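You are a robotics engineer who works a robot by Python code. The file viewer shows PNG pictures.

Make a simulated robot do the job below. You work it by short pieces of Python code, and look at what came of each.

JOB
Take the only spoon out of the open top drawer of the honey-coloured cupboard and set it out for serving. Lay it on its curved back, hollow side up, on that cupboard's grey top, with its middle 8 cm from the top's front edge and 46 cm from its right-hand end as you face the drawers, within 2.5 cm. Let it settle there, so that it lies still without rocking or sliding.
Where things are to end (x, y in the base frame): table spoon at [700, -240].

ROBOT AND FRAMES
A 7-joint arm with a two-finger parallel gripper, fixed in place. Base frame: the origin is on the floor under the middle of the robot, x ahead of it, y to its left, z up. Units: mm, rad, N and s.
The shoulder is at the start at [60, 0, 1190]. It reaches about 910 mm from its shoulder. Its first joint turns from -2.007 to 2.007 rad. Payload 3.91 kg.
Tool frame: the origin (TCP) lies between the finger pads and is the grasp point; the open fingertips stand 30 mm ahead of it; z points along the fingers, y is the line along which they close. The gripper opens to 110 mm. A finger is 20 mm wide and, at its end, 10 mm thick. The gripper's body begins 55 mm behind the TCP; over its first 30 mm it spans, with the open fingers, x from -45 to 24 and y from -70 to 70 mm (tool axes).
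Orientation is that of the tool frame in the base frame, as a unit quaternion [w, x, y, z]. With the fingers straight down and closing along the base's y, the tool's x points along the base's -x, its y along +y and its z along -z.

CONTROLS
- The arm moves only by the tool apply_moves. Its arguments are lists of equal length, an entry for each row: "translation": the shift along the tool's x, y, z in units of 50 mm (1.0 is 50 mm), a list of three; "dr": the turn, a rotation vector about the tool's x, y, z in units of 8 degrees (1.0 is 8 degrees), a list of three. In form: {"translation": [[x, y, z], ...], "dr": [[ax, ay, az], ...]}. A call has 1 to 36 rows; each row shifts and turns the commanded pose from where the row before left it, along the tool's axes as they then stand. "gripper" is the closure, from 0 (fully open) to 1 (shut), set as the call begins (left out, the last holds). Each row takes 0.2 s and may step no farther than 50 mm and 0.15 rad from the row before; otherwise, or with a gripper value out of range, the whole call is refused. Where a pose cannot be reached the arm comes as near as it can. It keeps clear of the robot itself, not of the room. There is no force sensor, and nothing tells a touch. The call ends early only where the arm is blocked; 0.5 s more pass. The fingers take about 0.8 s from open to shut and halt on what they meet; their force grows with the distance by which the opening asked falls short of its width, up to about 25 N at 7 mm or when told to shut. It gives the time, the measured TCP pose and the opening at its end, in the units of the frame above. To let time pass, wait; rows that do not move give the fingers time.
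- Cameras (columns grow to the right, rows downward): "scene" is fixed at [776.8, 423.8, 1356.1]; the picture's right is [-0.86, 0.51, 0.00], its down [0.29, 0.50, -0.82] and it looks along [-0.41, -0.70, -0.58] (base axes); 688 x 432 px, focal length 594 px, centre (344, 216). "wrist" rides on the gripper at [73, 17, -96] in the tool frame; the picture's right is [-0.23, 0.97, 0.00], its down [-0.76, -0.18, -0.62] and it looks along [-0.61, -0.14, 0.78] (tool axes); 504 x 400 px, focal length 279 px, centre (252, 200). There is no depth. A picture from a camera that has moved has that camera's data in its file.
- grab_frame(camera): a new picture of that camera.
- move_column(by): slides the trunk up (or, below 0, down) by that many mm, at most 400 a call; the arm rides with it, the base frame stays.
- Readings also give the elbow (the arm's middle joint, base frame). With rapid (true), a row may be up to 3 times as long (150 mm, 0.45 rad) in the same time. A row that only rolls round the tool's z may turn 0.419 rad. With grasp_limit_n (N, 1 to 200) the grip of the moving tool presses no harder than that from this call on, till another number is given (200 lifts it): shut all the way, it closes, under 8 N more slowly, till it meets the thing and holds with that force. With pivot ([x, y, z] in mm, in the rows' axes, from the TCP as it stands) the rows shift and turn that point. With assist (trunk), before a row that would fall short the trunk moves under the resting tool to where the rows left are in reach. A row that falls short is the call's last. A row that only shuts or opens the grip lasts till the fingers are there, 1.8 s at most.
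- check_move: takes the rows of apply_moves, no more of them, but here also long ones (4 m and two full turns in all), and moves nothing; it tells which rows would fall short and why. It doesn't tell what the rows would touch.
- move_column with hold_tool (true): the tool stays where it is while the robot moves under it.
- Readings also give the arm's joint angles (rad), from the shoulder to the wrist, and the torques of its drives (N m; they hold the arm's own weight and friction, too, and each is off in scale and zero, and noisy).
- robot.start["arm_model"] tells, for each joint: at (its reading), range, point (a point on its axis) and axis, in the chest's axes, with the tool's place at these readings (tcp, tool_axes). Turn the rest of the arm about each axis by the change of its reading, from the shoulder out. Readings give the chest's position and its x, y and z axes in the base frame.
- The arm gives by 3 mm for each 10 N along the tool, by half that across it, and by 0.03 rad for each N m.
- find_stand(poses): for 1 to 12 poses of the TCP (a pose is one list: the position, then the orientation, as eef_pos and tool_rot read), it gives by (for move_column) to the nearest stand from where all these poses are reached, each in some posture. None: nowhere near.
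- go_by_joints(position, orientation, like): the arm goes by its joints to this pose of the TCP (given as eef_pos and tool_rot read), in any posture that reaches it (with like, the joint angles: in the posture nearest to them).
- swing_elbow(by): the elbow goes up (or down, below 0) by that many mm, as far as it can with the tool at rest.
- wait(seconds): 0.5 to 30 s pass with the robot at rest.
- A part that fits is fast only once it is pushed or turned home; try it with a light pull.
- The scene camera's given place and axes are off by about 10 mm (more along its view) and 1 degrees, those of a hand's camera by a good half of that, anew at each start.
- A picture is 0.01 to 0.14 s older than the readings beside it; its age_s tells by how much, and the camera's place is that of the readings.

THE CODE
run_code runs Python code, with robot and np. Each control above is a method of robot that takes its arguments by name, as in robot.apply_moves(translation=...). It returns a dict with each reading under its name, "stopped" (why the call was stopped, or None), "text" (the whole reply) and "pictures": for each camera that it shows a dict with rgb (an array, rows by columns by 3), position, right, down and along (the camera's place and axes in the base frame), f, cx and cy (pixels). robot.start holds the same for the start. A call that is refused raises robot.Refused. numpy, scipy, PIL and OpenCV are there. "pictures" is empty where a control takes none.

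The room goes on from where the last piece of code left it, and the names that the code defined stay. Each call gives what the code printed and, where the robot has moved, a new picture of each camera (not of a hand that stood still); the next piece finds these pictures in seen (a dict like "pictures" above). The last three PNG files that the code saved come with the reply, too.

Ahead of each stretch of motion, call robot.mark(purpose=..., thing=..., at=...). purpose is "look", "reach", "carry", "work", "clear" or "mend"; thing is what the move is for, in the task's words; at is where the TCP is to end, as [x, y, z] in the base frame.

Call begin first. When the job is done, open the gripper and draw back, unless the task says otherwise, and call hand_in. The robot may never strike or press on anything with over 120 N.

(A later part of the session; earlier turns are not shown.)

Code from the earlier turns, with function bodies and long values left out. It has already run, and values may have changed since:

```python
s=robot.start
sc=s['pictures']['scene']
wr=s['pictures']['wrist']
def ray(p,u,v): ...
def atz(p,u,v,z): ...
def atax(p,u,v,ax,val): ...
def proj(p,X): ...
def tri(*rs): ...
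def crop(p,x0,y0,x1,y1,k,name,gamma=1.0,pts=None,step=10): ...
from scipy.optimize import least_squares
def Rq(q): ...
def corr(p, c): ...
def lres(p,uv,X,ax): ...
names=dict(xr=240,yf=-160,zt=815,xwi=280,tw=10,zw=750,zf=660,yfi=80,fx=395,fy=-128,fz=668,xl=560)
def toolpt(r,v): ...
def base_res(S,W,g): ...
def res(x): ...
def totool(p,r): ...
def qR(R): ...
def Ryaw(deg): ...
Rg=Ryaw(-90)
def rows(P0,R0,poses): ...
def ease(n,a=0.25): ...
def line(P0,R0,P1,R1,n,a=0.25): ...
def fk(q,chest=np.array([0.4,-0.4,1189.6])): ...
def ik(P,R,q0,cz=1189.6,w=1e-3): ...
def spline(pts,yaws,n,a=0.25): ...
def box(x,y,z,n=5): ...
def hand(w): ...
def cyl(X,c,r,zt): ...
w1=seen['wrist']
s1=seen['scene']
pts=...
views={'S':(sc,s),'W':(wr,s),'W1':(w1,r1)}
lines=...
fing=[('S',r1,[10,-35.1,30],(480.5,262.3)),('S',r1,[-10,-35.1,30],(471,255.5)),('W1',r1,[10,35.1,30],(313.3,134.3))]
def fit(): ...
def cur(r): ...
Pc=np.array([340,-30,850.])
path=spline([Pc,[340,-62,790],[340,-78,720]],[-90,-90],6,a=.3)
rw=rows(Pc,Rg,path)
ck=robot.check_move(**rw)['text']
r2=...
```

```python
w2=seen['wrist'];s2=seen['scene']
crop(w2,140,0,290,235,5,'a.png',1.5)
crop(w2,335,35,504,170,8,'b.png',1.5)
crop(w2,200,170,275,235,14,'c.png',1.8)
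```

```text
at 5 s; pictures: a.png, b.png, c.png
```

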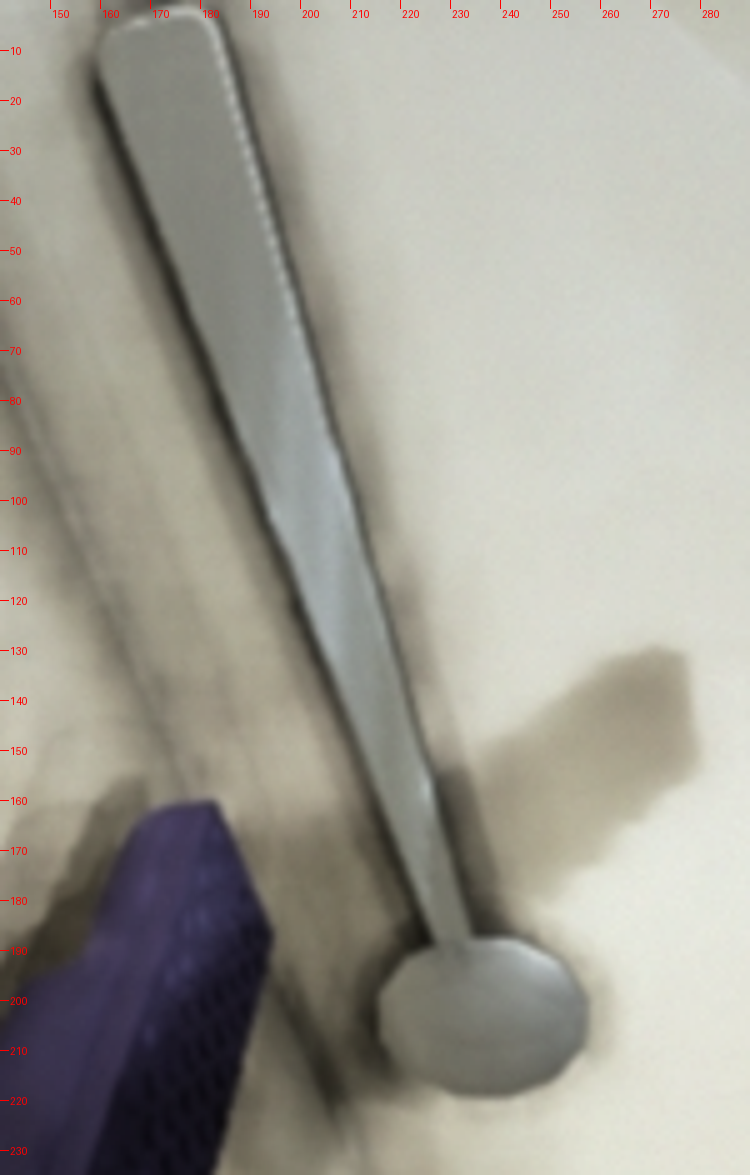

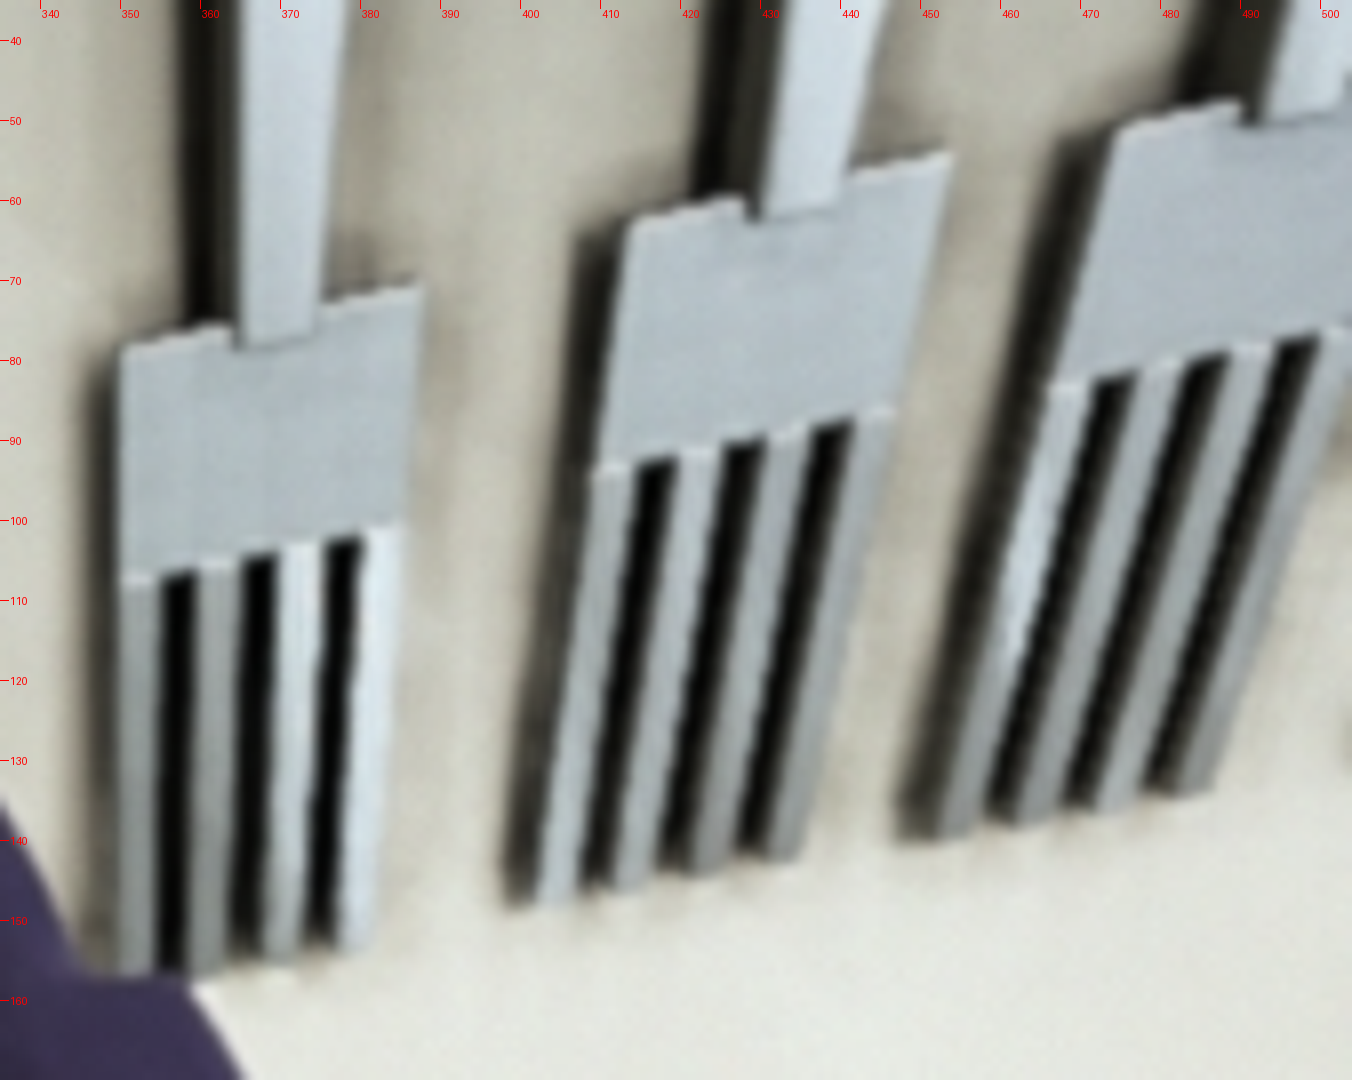

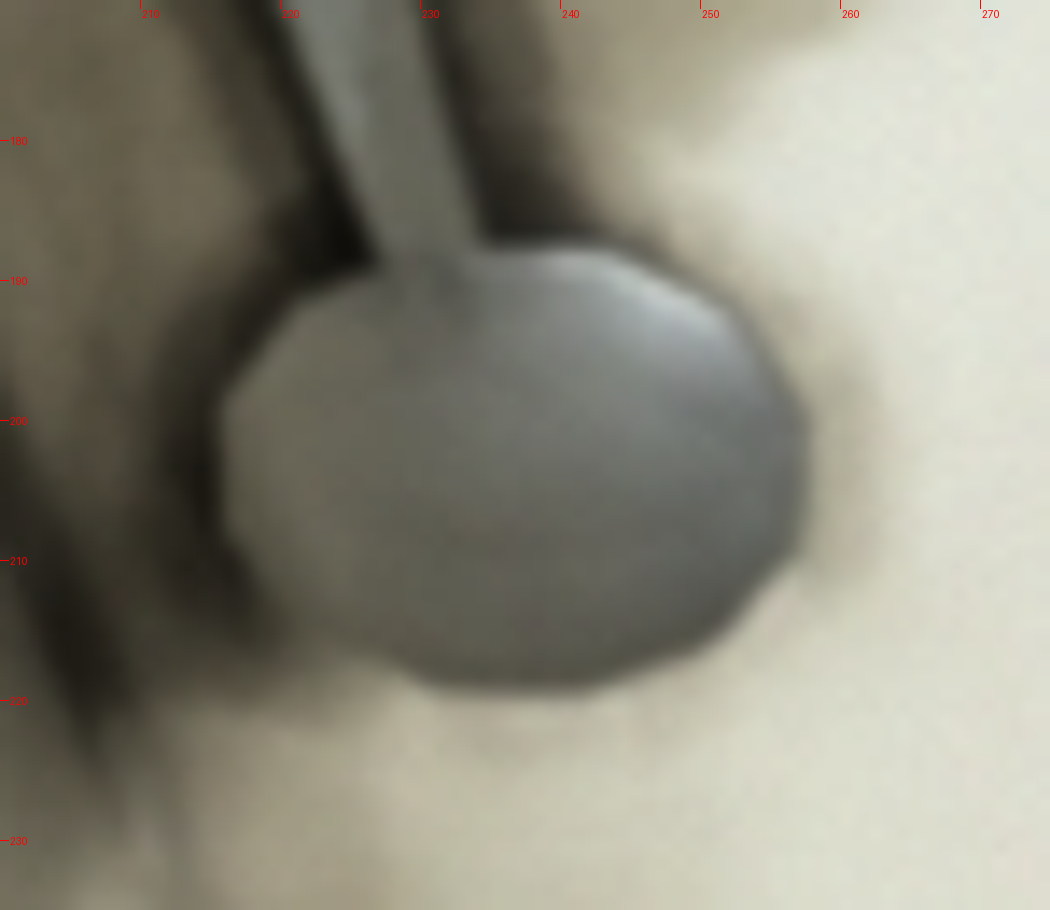

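```python
crop(s2,380,230,490,370,9,'a.png',0.8)
crop(w2,0,0,250,290,4,'b.png',1.5)
```

```text
at 5 s; pictures: a.png, b.png
```

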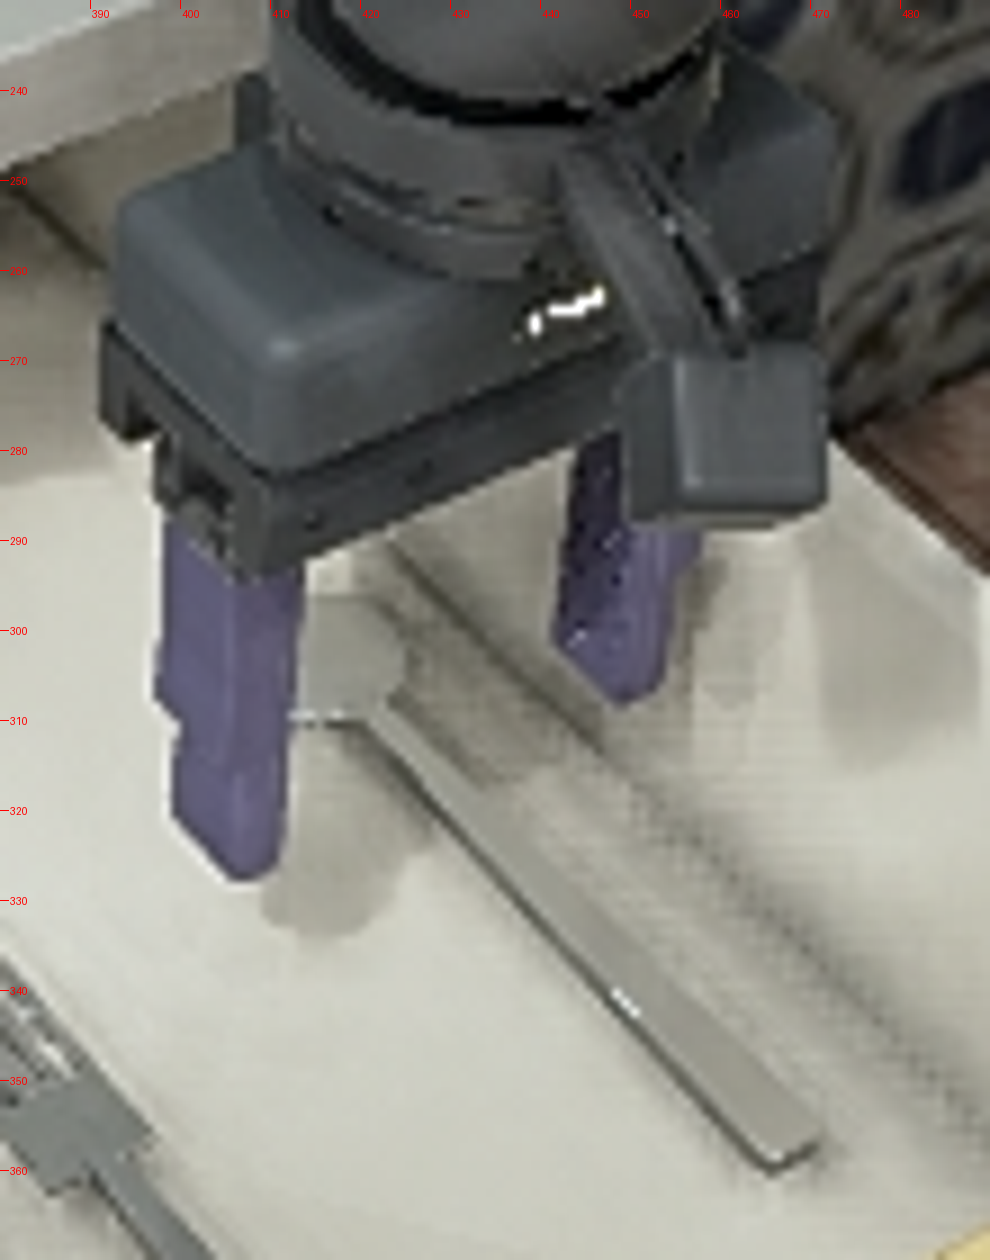

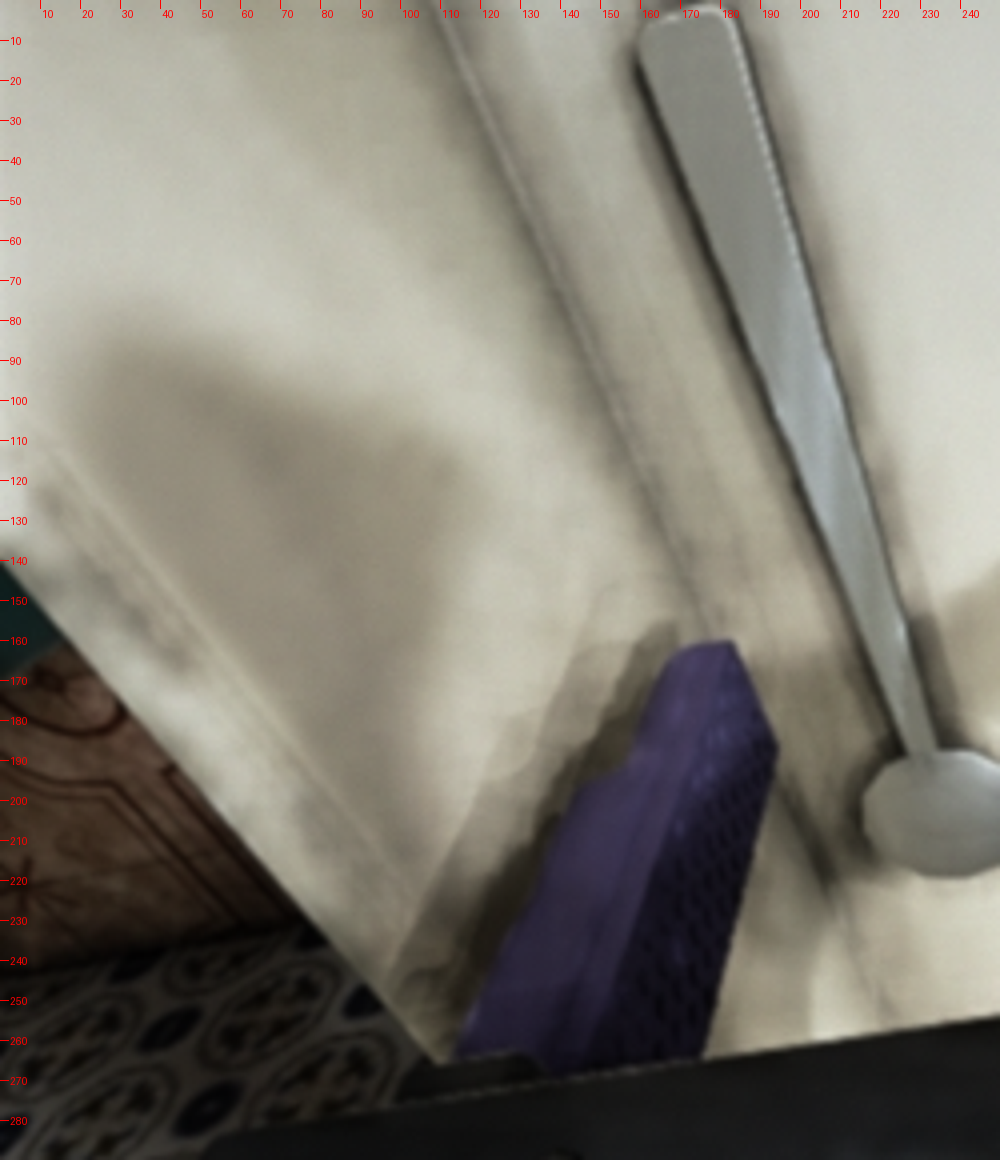

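```python
def avg(cam,n=8):
    fr=[robot.grab_frame(camera=cam)['pictures'][cam] for i in range(n)]
    p=dict(fr[0]);p['f32']=np.mean([f['rgb'].astype(float) for f in fr],0);p['rgb']=p['f32'].round().astype(np.uint8);return p
w2a=avg('wrist')
def stretch(p,x0,y0,x1,y1,k,name,lo,hi):
    a=p.get('f32',p['rgb'])[y0:y1,x0:x1].astype(float)
    q=dict(p);b=np.zeros(p['rgb'].shape,np.uint8);b[y0:y1,x0:x1]=np.clip((a-lo)/(hi-lo)*255,0,255);q['rgb']=b
    crop(q,x0,y0,x1,y1,k,name)
stretch(w2a,195,145,285,235,12,'a.png',110,210)
stretch(w1,225,140,275,190,18,'b.png',140,255)
stretch(sc,395,285,440,325,20,'c.png',100,220)
views['W2']=(w2,r2)
for k,uv in dict(f1a=(350.3,78.3),f1b=(387.5,70.3),f2a=(413.6,62.3),f2b=(453.7,53.5),f3a=(474.6,51),t2a=(404.3,148.3),t3a=(454.5,140),end=(170.5,2.8),bowl=(236.7,203.3),neck=(231,188.3)).items(): pts[k]['W2']=uv
lines+=[('W2',uv,'wo') for uv in [(0,140),(55,204),(108,265)]]+[('W2',uv,'wf') for uv in [(111,2),(158,110),(176,155),(207,222)]]
fing+=[('S',r2,[10,-35.1,30],(449,308.3)),('S',r2,[-10,-35.1,30],(441.5,302)),('W2',r2,[10,-35.1,30],(183,160)),('W2',r2,[-10,-35.1,30],(194.7,186.5))]
C,g,X,o=fit()
```

```text
[-0.015, -0.004, 0.006, -1.778, 4.42, 7.387, -0.006, 0.017, -0.007, -0.227, -0.565, -8.864]
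{'xr': (241.1, 1.0), 'yf': (-160.8, 1.1), 'zt': (797.9, 1.4), 'xwi': (283.4, 1.1), 'tw': (6.7, 1.2), 'zw': (746.2, 1.4), 'zf': (643.1, 2.0), 'yfi': (82.4, 2.7), 'fx': (405.0, 1.9), 'fy': (-117.1, 2.2), 'fz': (646.0, 3.0), 'xl': (618.3, 1.6)}
f1a [405.5 -60.3 647.2]
f1b [426.8 -60.4 647.4]
f2a [441.3 -59.3 647. ]
f2b [462.6 -59.3 647.6]
f3a [474.6 -60.7 646.4]
f3b [495.7 -60.6 647. ]
f4a [510.5 -60.3 646.7]
f4b [531.7 -60.4 647.3]
t2a [ 442.5 -116.6  646.7]
t3a [ 475.6 -117.2  647.5]
t4a [ 511.2 -117.4  647. ]
t4b [ 530.3 -118.1  646.4]
end [315.5  -2.6 648. ]
bowl [ 315.5 -139.3  647.3]
neck [ 315.  -121.9  649. ]
rms 0.47 max 2.2 17
at 5 s; pictures: a.png, b.png, c.png
```

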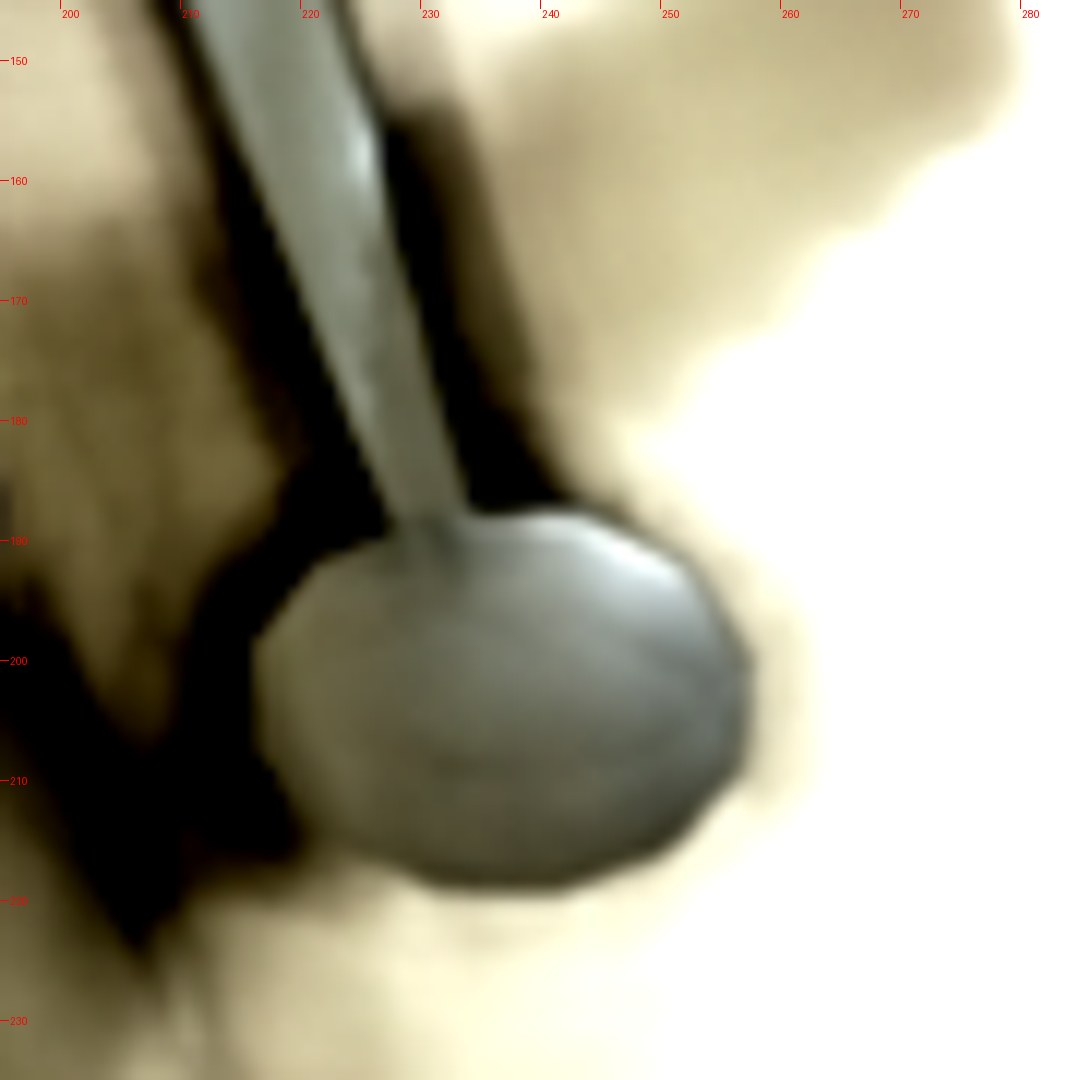

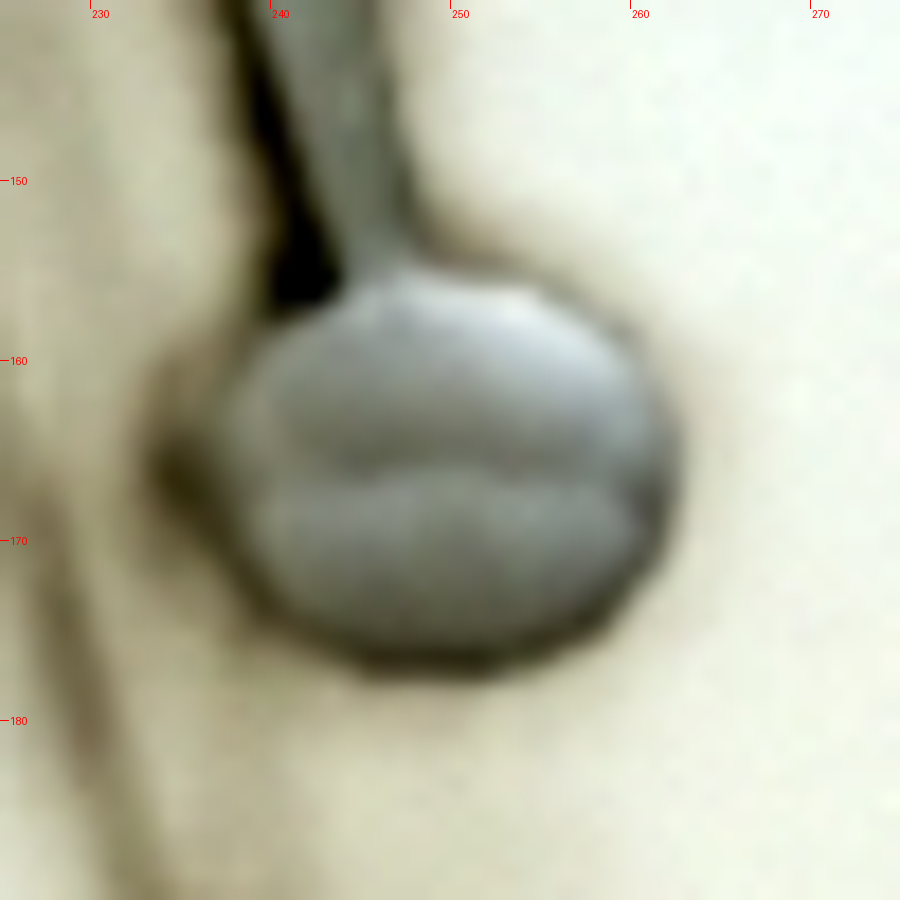

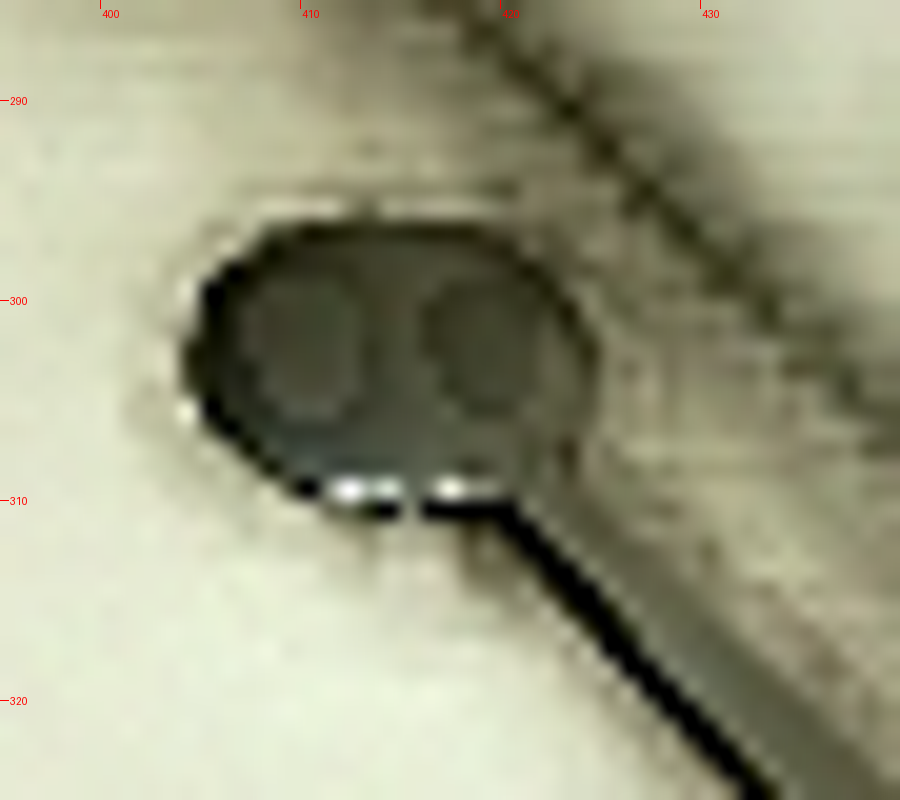

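```python
W2=C['W2']
print('wall top inner',[atz(W2,*uv,g['zw']).round(1) for uv in [(12,113),(60,168),(100,215)]])
print('wall top outer',[atz(W2,*uv,g['zw']).round(1) for uv in [(0,140),(108,265)]])
print('wall foot',[atz(W2,*uv,644).round(1) for uv in [(111,2),(158,110),(207,222)]])
for l,r_ in [((160,12),(184,7)),((183,75),(202.5,72)),((200,120),(216,117)),((215,155),(226.5,155)),((227,188),(234.5,187))]:
    a,b=atz(W2,*l,648.5),atz(W2,*r_,648.5);print(a.round(1),b.round(1),round(b[0]-a[0],1))
print('bowl',[atz(W2,*uv,647.3).round(1) for uv in [(215.5,199),(216,208),(230,219),(242,219.5),(251,216),(257.5,209),(257.5,200),(251.5,191),(243,187.5),(222,192)]])
Pc=np.array([340,-78,720.])
path=line(Pc,Rg,[341.5,-85,674.8],Rg,5,a=.45)
rw=rows(Pc,Rg,path);print([p.round(1) for p,_ in path]);print(robot.check_move(**rw)['text'])
```

```text
wall top inner [array([286.4, -15.4, 746.2]), array([288. , -34.2, 746.2]), array([289.3, -55.1, 746.2])]
wall top outer [array([276.9, -21.7, 746.2]), array([276.8, -81.9, 746.2])]
wall foot [array([284.4,   4.3, 644. ]), array([284.1, -54.3, 644. ]), array([ 283.7, -156.8,  644. ])]
[308.8  -5.1 648.5] [321.7  -5.7 648.5] 12.9
[309.1 -36.7 648.5] [320.8 -37.6 648.5] 11.7
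[309.7 -65.  648.5] [320.5 -65.4 648.5] 10.7
[311.6 -91.9 648.5] [319.5 -93.7 648.5] 7.9
[ 312.  -121.8  648.5] [ 317.9 -122.1  648.5] 5.9
bowl [array([ 299.7, -131.2,  647.3]), array([ 297.3, -140.4,  647.3]), array([ 305.3, -154.8,  647.3]), array([ 315.1, -157.6,  647.3]), array([ 323.5, -155.4,  647.3]), array([ 330.5, -149. ,  647.3]), array([ 332.4, -139.6,  647.3]), array([ 329.6, -129.6,  647.3]), array([ 323.9, -124.9,  647.3]), array([ 306.8, -125.5,  647.3])]
[array([340.2, -78.8, 715. ]), array([340.5, -80.5, 704.1]), array([341. , -82.5, 690.7]), array([341.3, -84.2, 679.8]), array([341.5, -85. , 674.8])]
every row is in reach
at 5 s; pictures: scene, wrist
```

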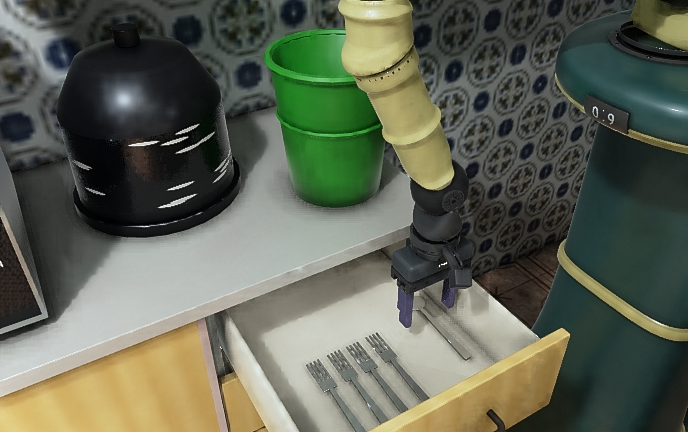

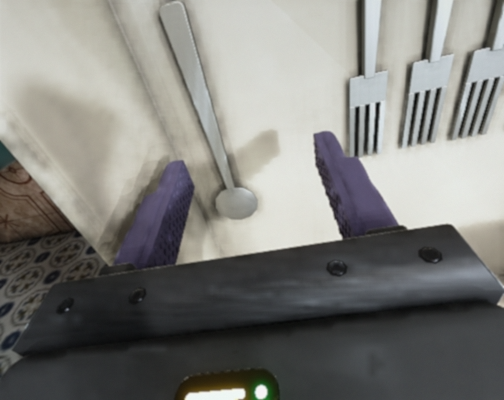

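```python
Pg=np.array([343.3,-85,675.3])
path=line(Pc,Rg,Pg,Rg,5,a=.45)
# take up the sideways shift early, before the housing is level with the wall
for i,(p,R) in enumerate(path): p[0]=[341.5,343,343.3,343.3,343.3][i]
robot.mark(purpose='reach',thing='spoon',at=Pg.tolist())
r3=robot.apply_moves(**rows(Pc,Rg,path),gripper=0.32);print(r3['text'])
w3=avg('wrist',4);s3=avg('scene',4)
crop(w3,100,40,400,280,4,'a.png',1.0)
crop(s3,370,250,490,370,9,'b.png',0.8)
```

```text
time: 6.4
eef_pos: [342.5, -86.3, 675.8]
tool_rot: [0.0, 0.709, 0.706, 0.0]
gripper_width: 75.2
joint angles: [0.251, 1.489, -0.04, 2.079, -0.094, -0.428, 1.405]
joint torques: [0.21, -15.62, 0.38, 1.19, -0.01, 0.33, -0.04]
elbow: [438.2, -98.2, 1179.5]
joints allow a turn about the tool's z of: [3.316, -3.491]
trunk travel left (down, up): [-775.0, 215.0]
chest position: [1.2, -0.5, 1185.6]
chest axes: [[1.0, 0.0002, -0.0001], [-0.0002, 1.0, 0.0001], [0.0001, -0.0001, 1.0]]
at 6 s; pictures: scene, wrist, a.png, b.png
```

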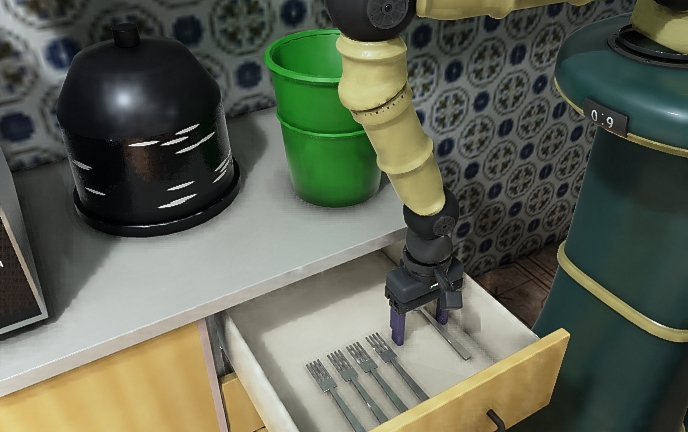

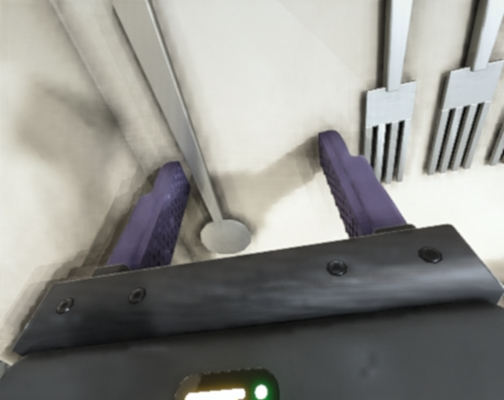

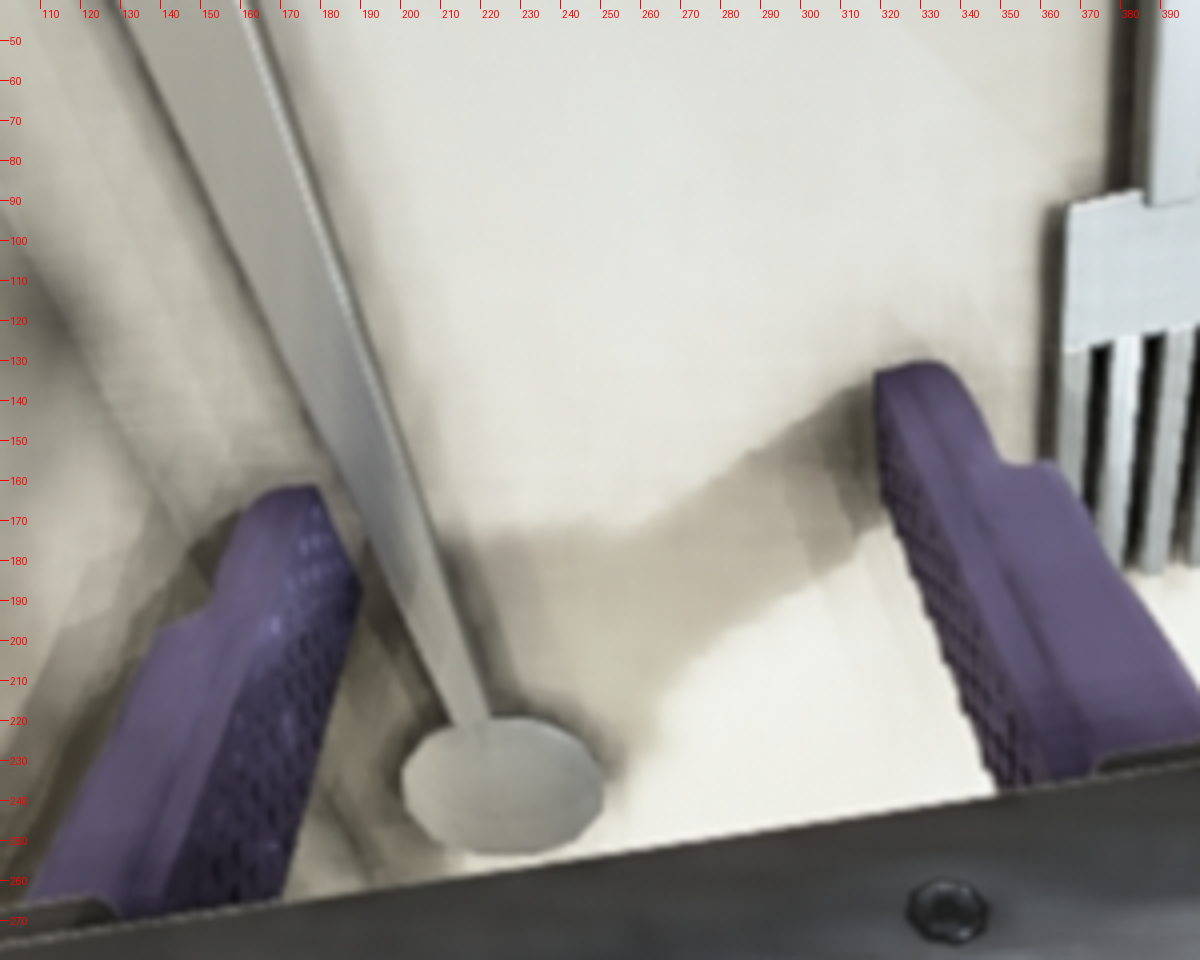

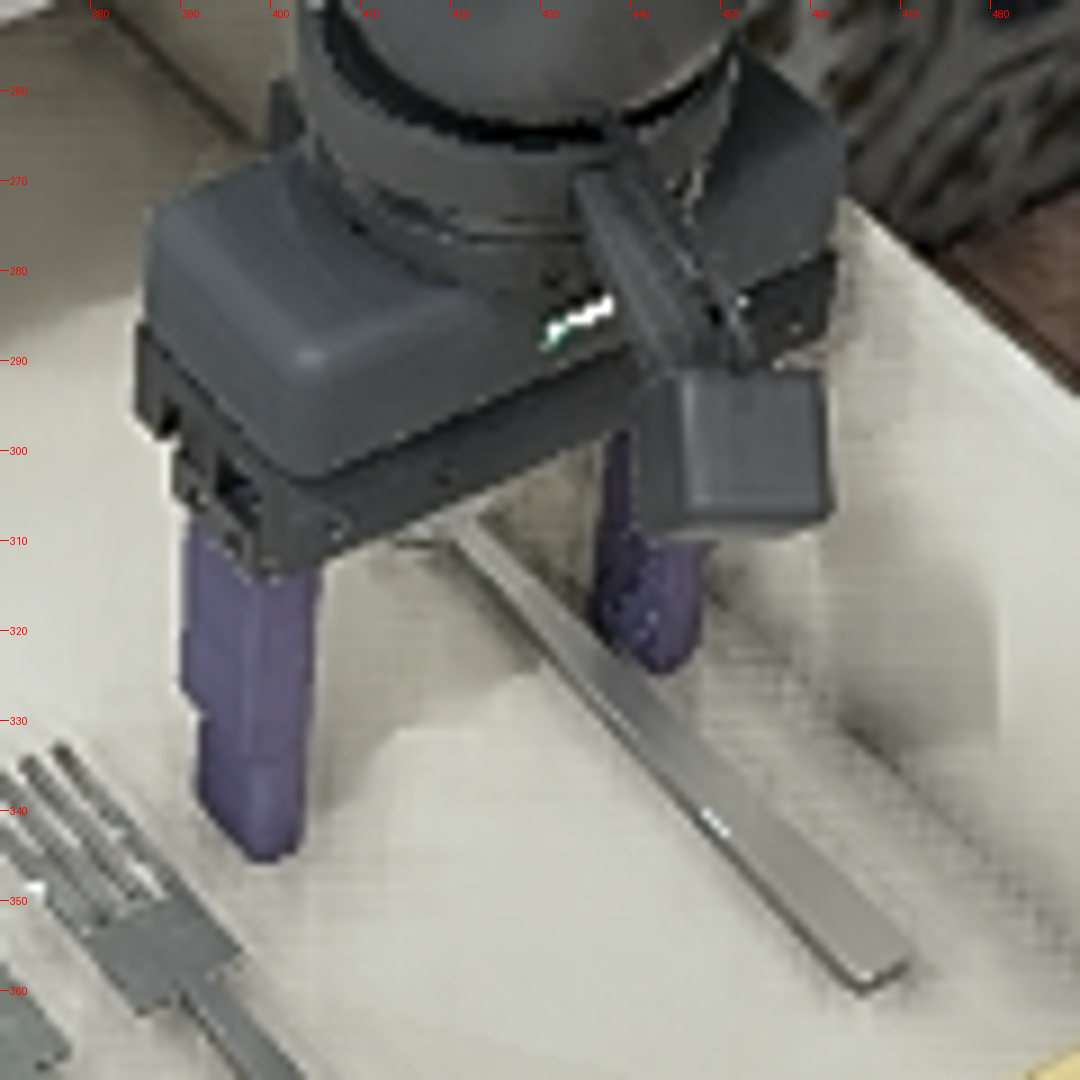

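```python
crop(w3,350,55,504,195,8,'a.png',1.5)
stretch(w3,180,195,270,265,13,'b.png',110,210)
crop(w3,290,115,360,185,14,'c.png',1.2)
```

```text
at 6 s; pictures: a.png, b.png, c.png
```

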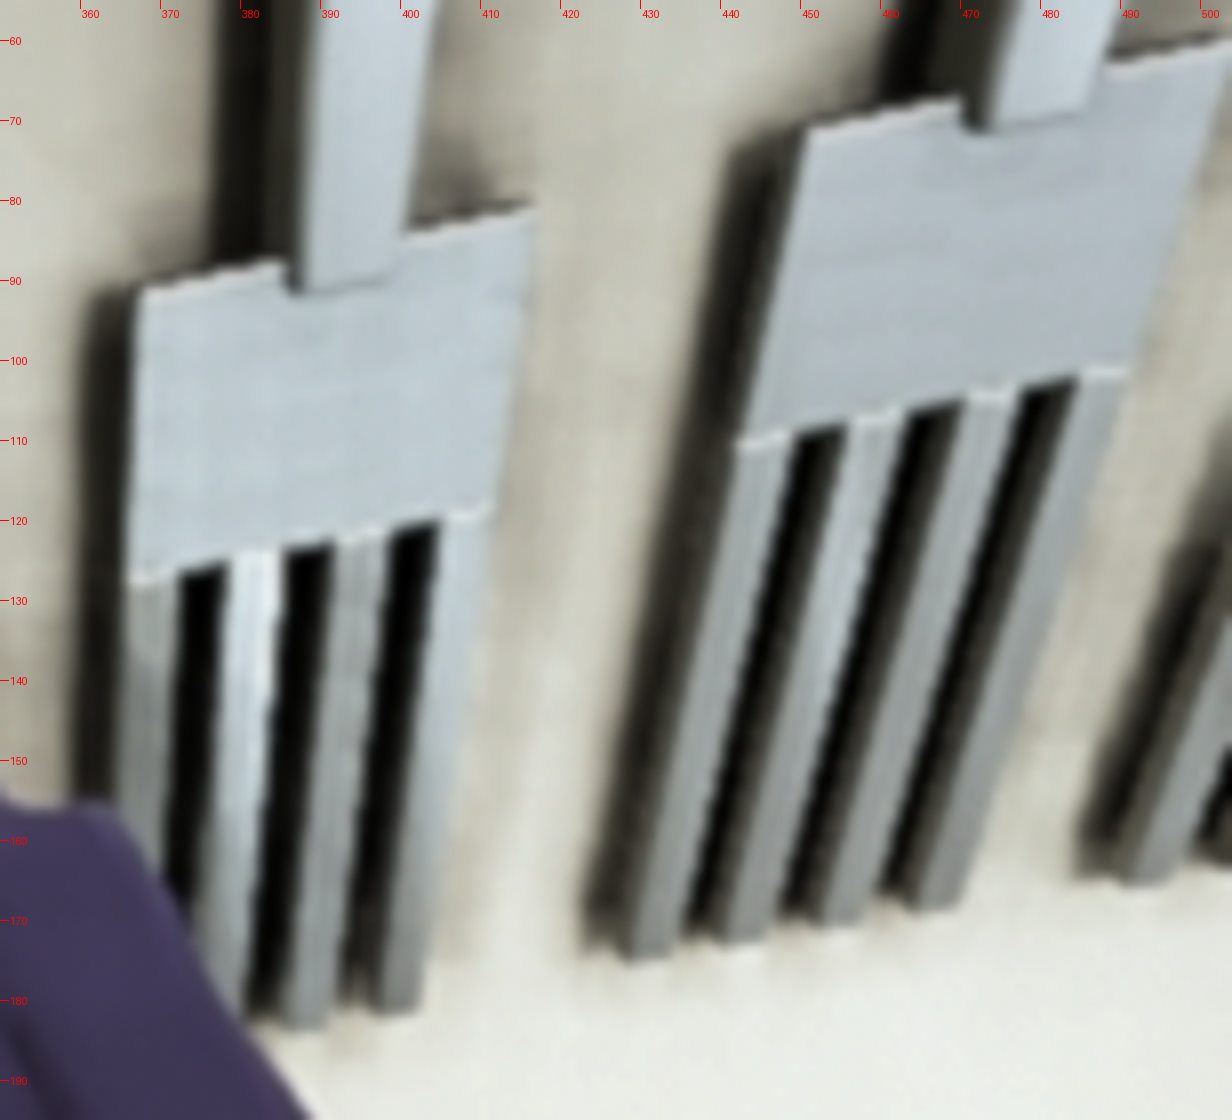

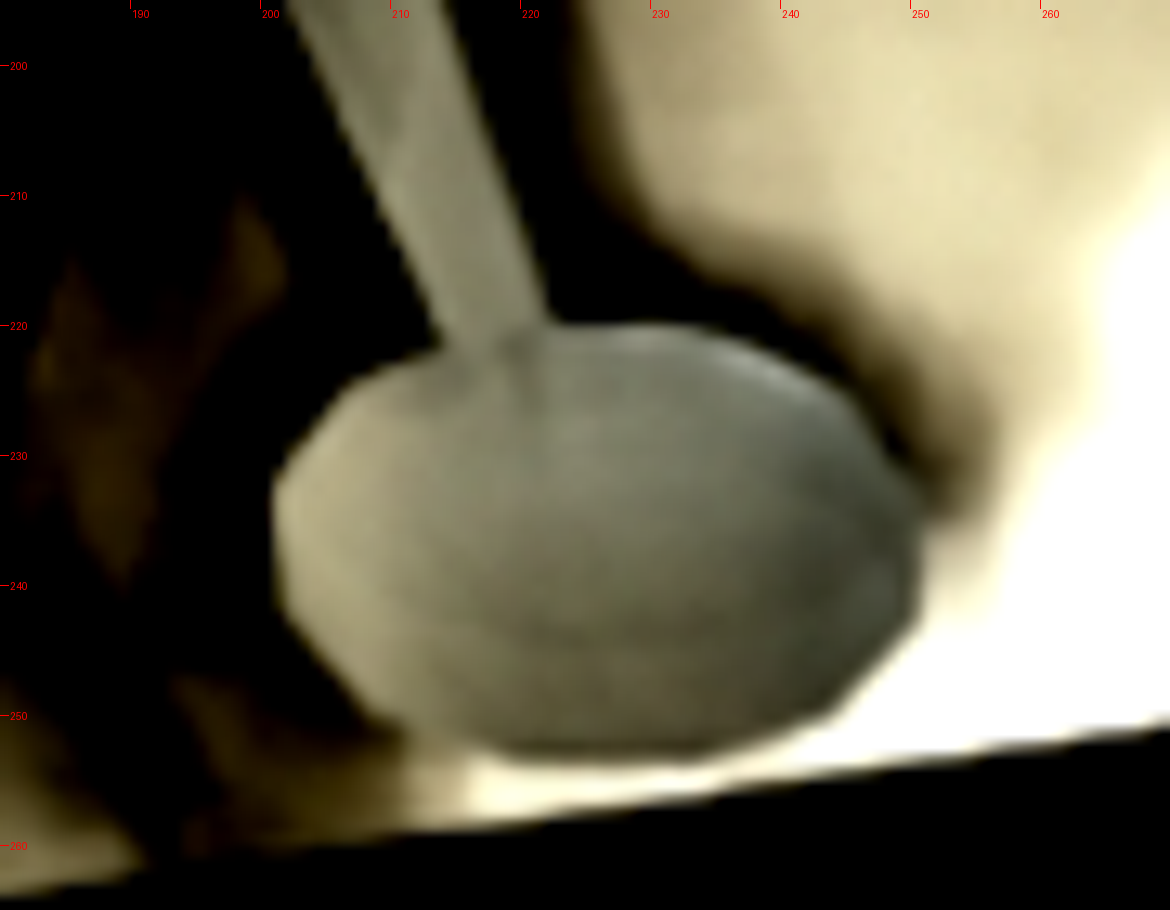

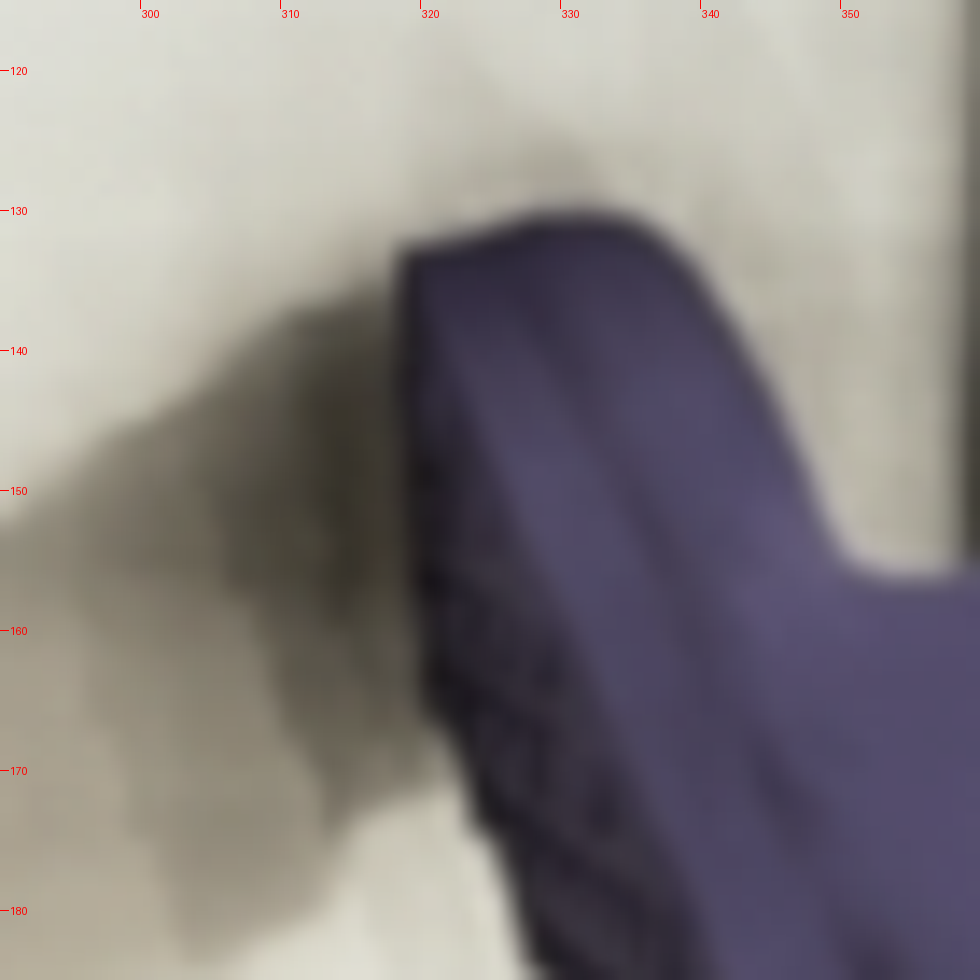

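```python
views['W3']=(w3,r3)
for k,uv in dict(f1a=(367.4,91),f1b=(417,80.3),f2a=(451,71),t2a=(430.5,175),t3a=(492.7,165.5),bowl=(226,236.8),neck=(218,220.7)).items(): pts[k]['W3']=uv
fing+=[('W3',r3,[10,37.6,30],(318.4,132.5)),('W3',r3,[-10,37.6,30],(320.3,165)),('W3',r3,[10,-37.6,30],(179.3,161.3)),('W3',r3,[-10,-37.6,30],(190.7,187.5))]
# rim corners of the bowl
pts['b1']=dict(W2=(215.7,199),W3=(201.1,232.6));pts['b2']=dict(W2=(257.5,209),W3=(251,242.5));pts['b3']=dict(W2=(242,219.3),W3=(233,253.7));pts['b4']=dict(W2=(251.5,191.3),W3=(244.7,225.3))
C,g,X,o=fit()
```

```text
[-0.015, -0.003, 0.006, -2.191, 3.929, 7.406, -0.006, 0.016, -0.008, -1.047, -0.641, -8.486]
{'xr': (240.8, 1.0), 'yf': (-160.9, 1.1), 'zt': (797.5, 1.3), 'xwi': (282.6, 0.9), 'tw': (6.5, 1.2), 'zw': (745.9, 1.3), 'zf': (642.3, 1.7), 'yfi': (82.3, 2.6), 'fx': (404.5, 1.9), 'fy': (-117.2, 2.1), 'fz': (645.4, 2.9), 'xl': (618.1, 1.5)}
f1a [404.8 -60.6 646.1]
f1b [426.2 -60.4 646.8]
f2a [440.7 -59.5 646.3]
f2b [462.1 -59.4 646.8]
f3a [474.  -60.9 645.6]
f3b [495.2 -60.7 646.2]
f4a [510.  -60.5 645.9]
f4b [531.3 -60.6 646.6]
t2a [ 441.9 -116.8  646.2]
t3a [ 475.1 -117.8  646.1]
t4a [ 510.8 -117.6  646.2]
t4b [ 529.8 -118.3  645.7]
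end [314.7  -2.7 647.3]
bowl [ 314.6 -139.4  646.7]
neck [ 314.3 -121.9  648.9]
b1 [ 299.6 -130.8  647.6]
b2 [ 329.4 -150.3  645.2]
b3 [ 314.3 -158.4  645.8]
b4 [ 330.3 -126.1  652.4]
rms 0.49 max 2.0 220
at 6 s; pictures: none, as the robot has not moved
```

```python
robot.mark(purpose='reach',thing='spoon',at=Pg.tolist())
r4=robot.apply_moves(translation=[[0,0,0]],dr=[[0,0,0]],gripper=1.0,grasp_limit_n=22);print(r4['text'])
w4=avg('wrist',3);s4=avg('scene',3)
crop(w4,130,0,400,280,4,'a.png',1.0)
crop(s4,370,250,490,380,9,'b.png',0.8)
```

```text
time: 8.4
eef_pos: [342.0, -86.2, 675.8]
tool_rot: [-0.001, 0.708, 0.706, 0.001]
gripper_width: 13.1
joint angles: [0.251, 1.491, -0.04, 2.079, -0.094, -0.429, 1.405]
joint torques: [-0.61, -16.09, 0.49, 0.3, 0.03, 0.09, 0.02]
elbow: [439.9, -98.6, 1182.1]
joints allow a turn about the tool's z of: [3.316, -3.491]
trunk travel left (down, up): [-771.0, 219.0]
chest position: [1.1, -0.3, 1185.5]
chest axes: [[1.0, 0.0002, 0.0], [-0.0002, 1.0, -0.0001], [0.0, 0.0001, 1.0]]
at 8 s; pictures: scene, wrist, a.png, b.png
```

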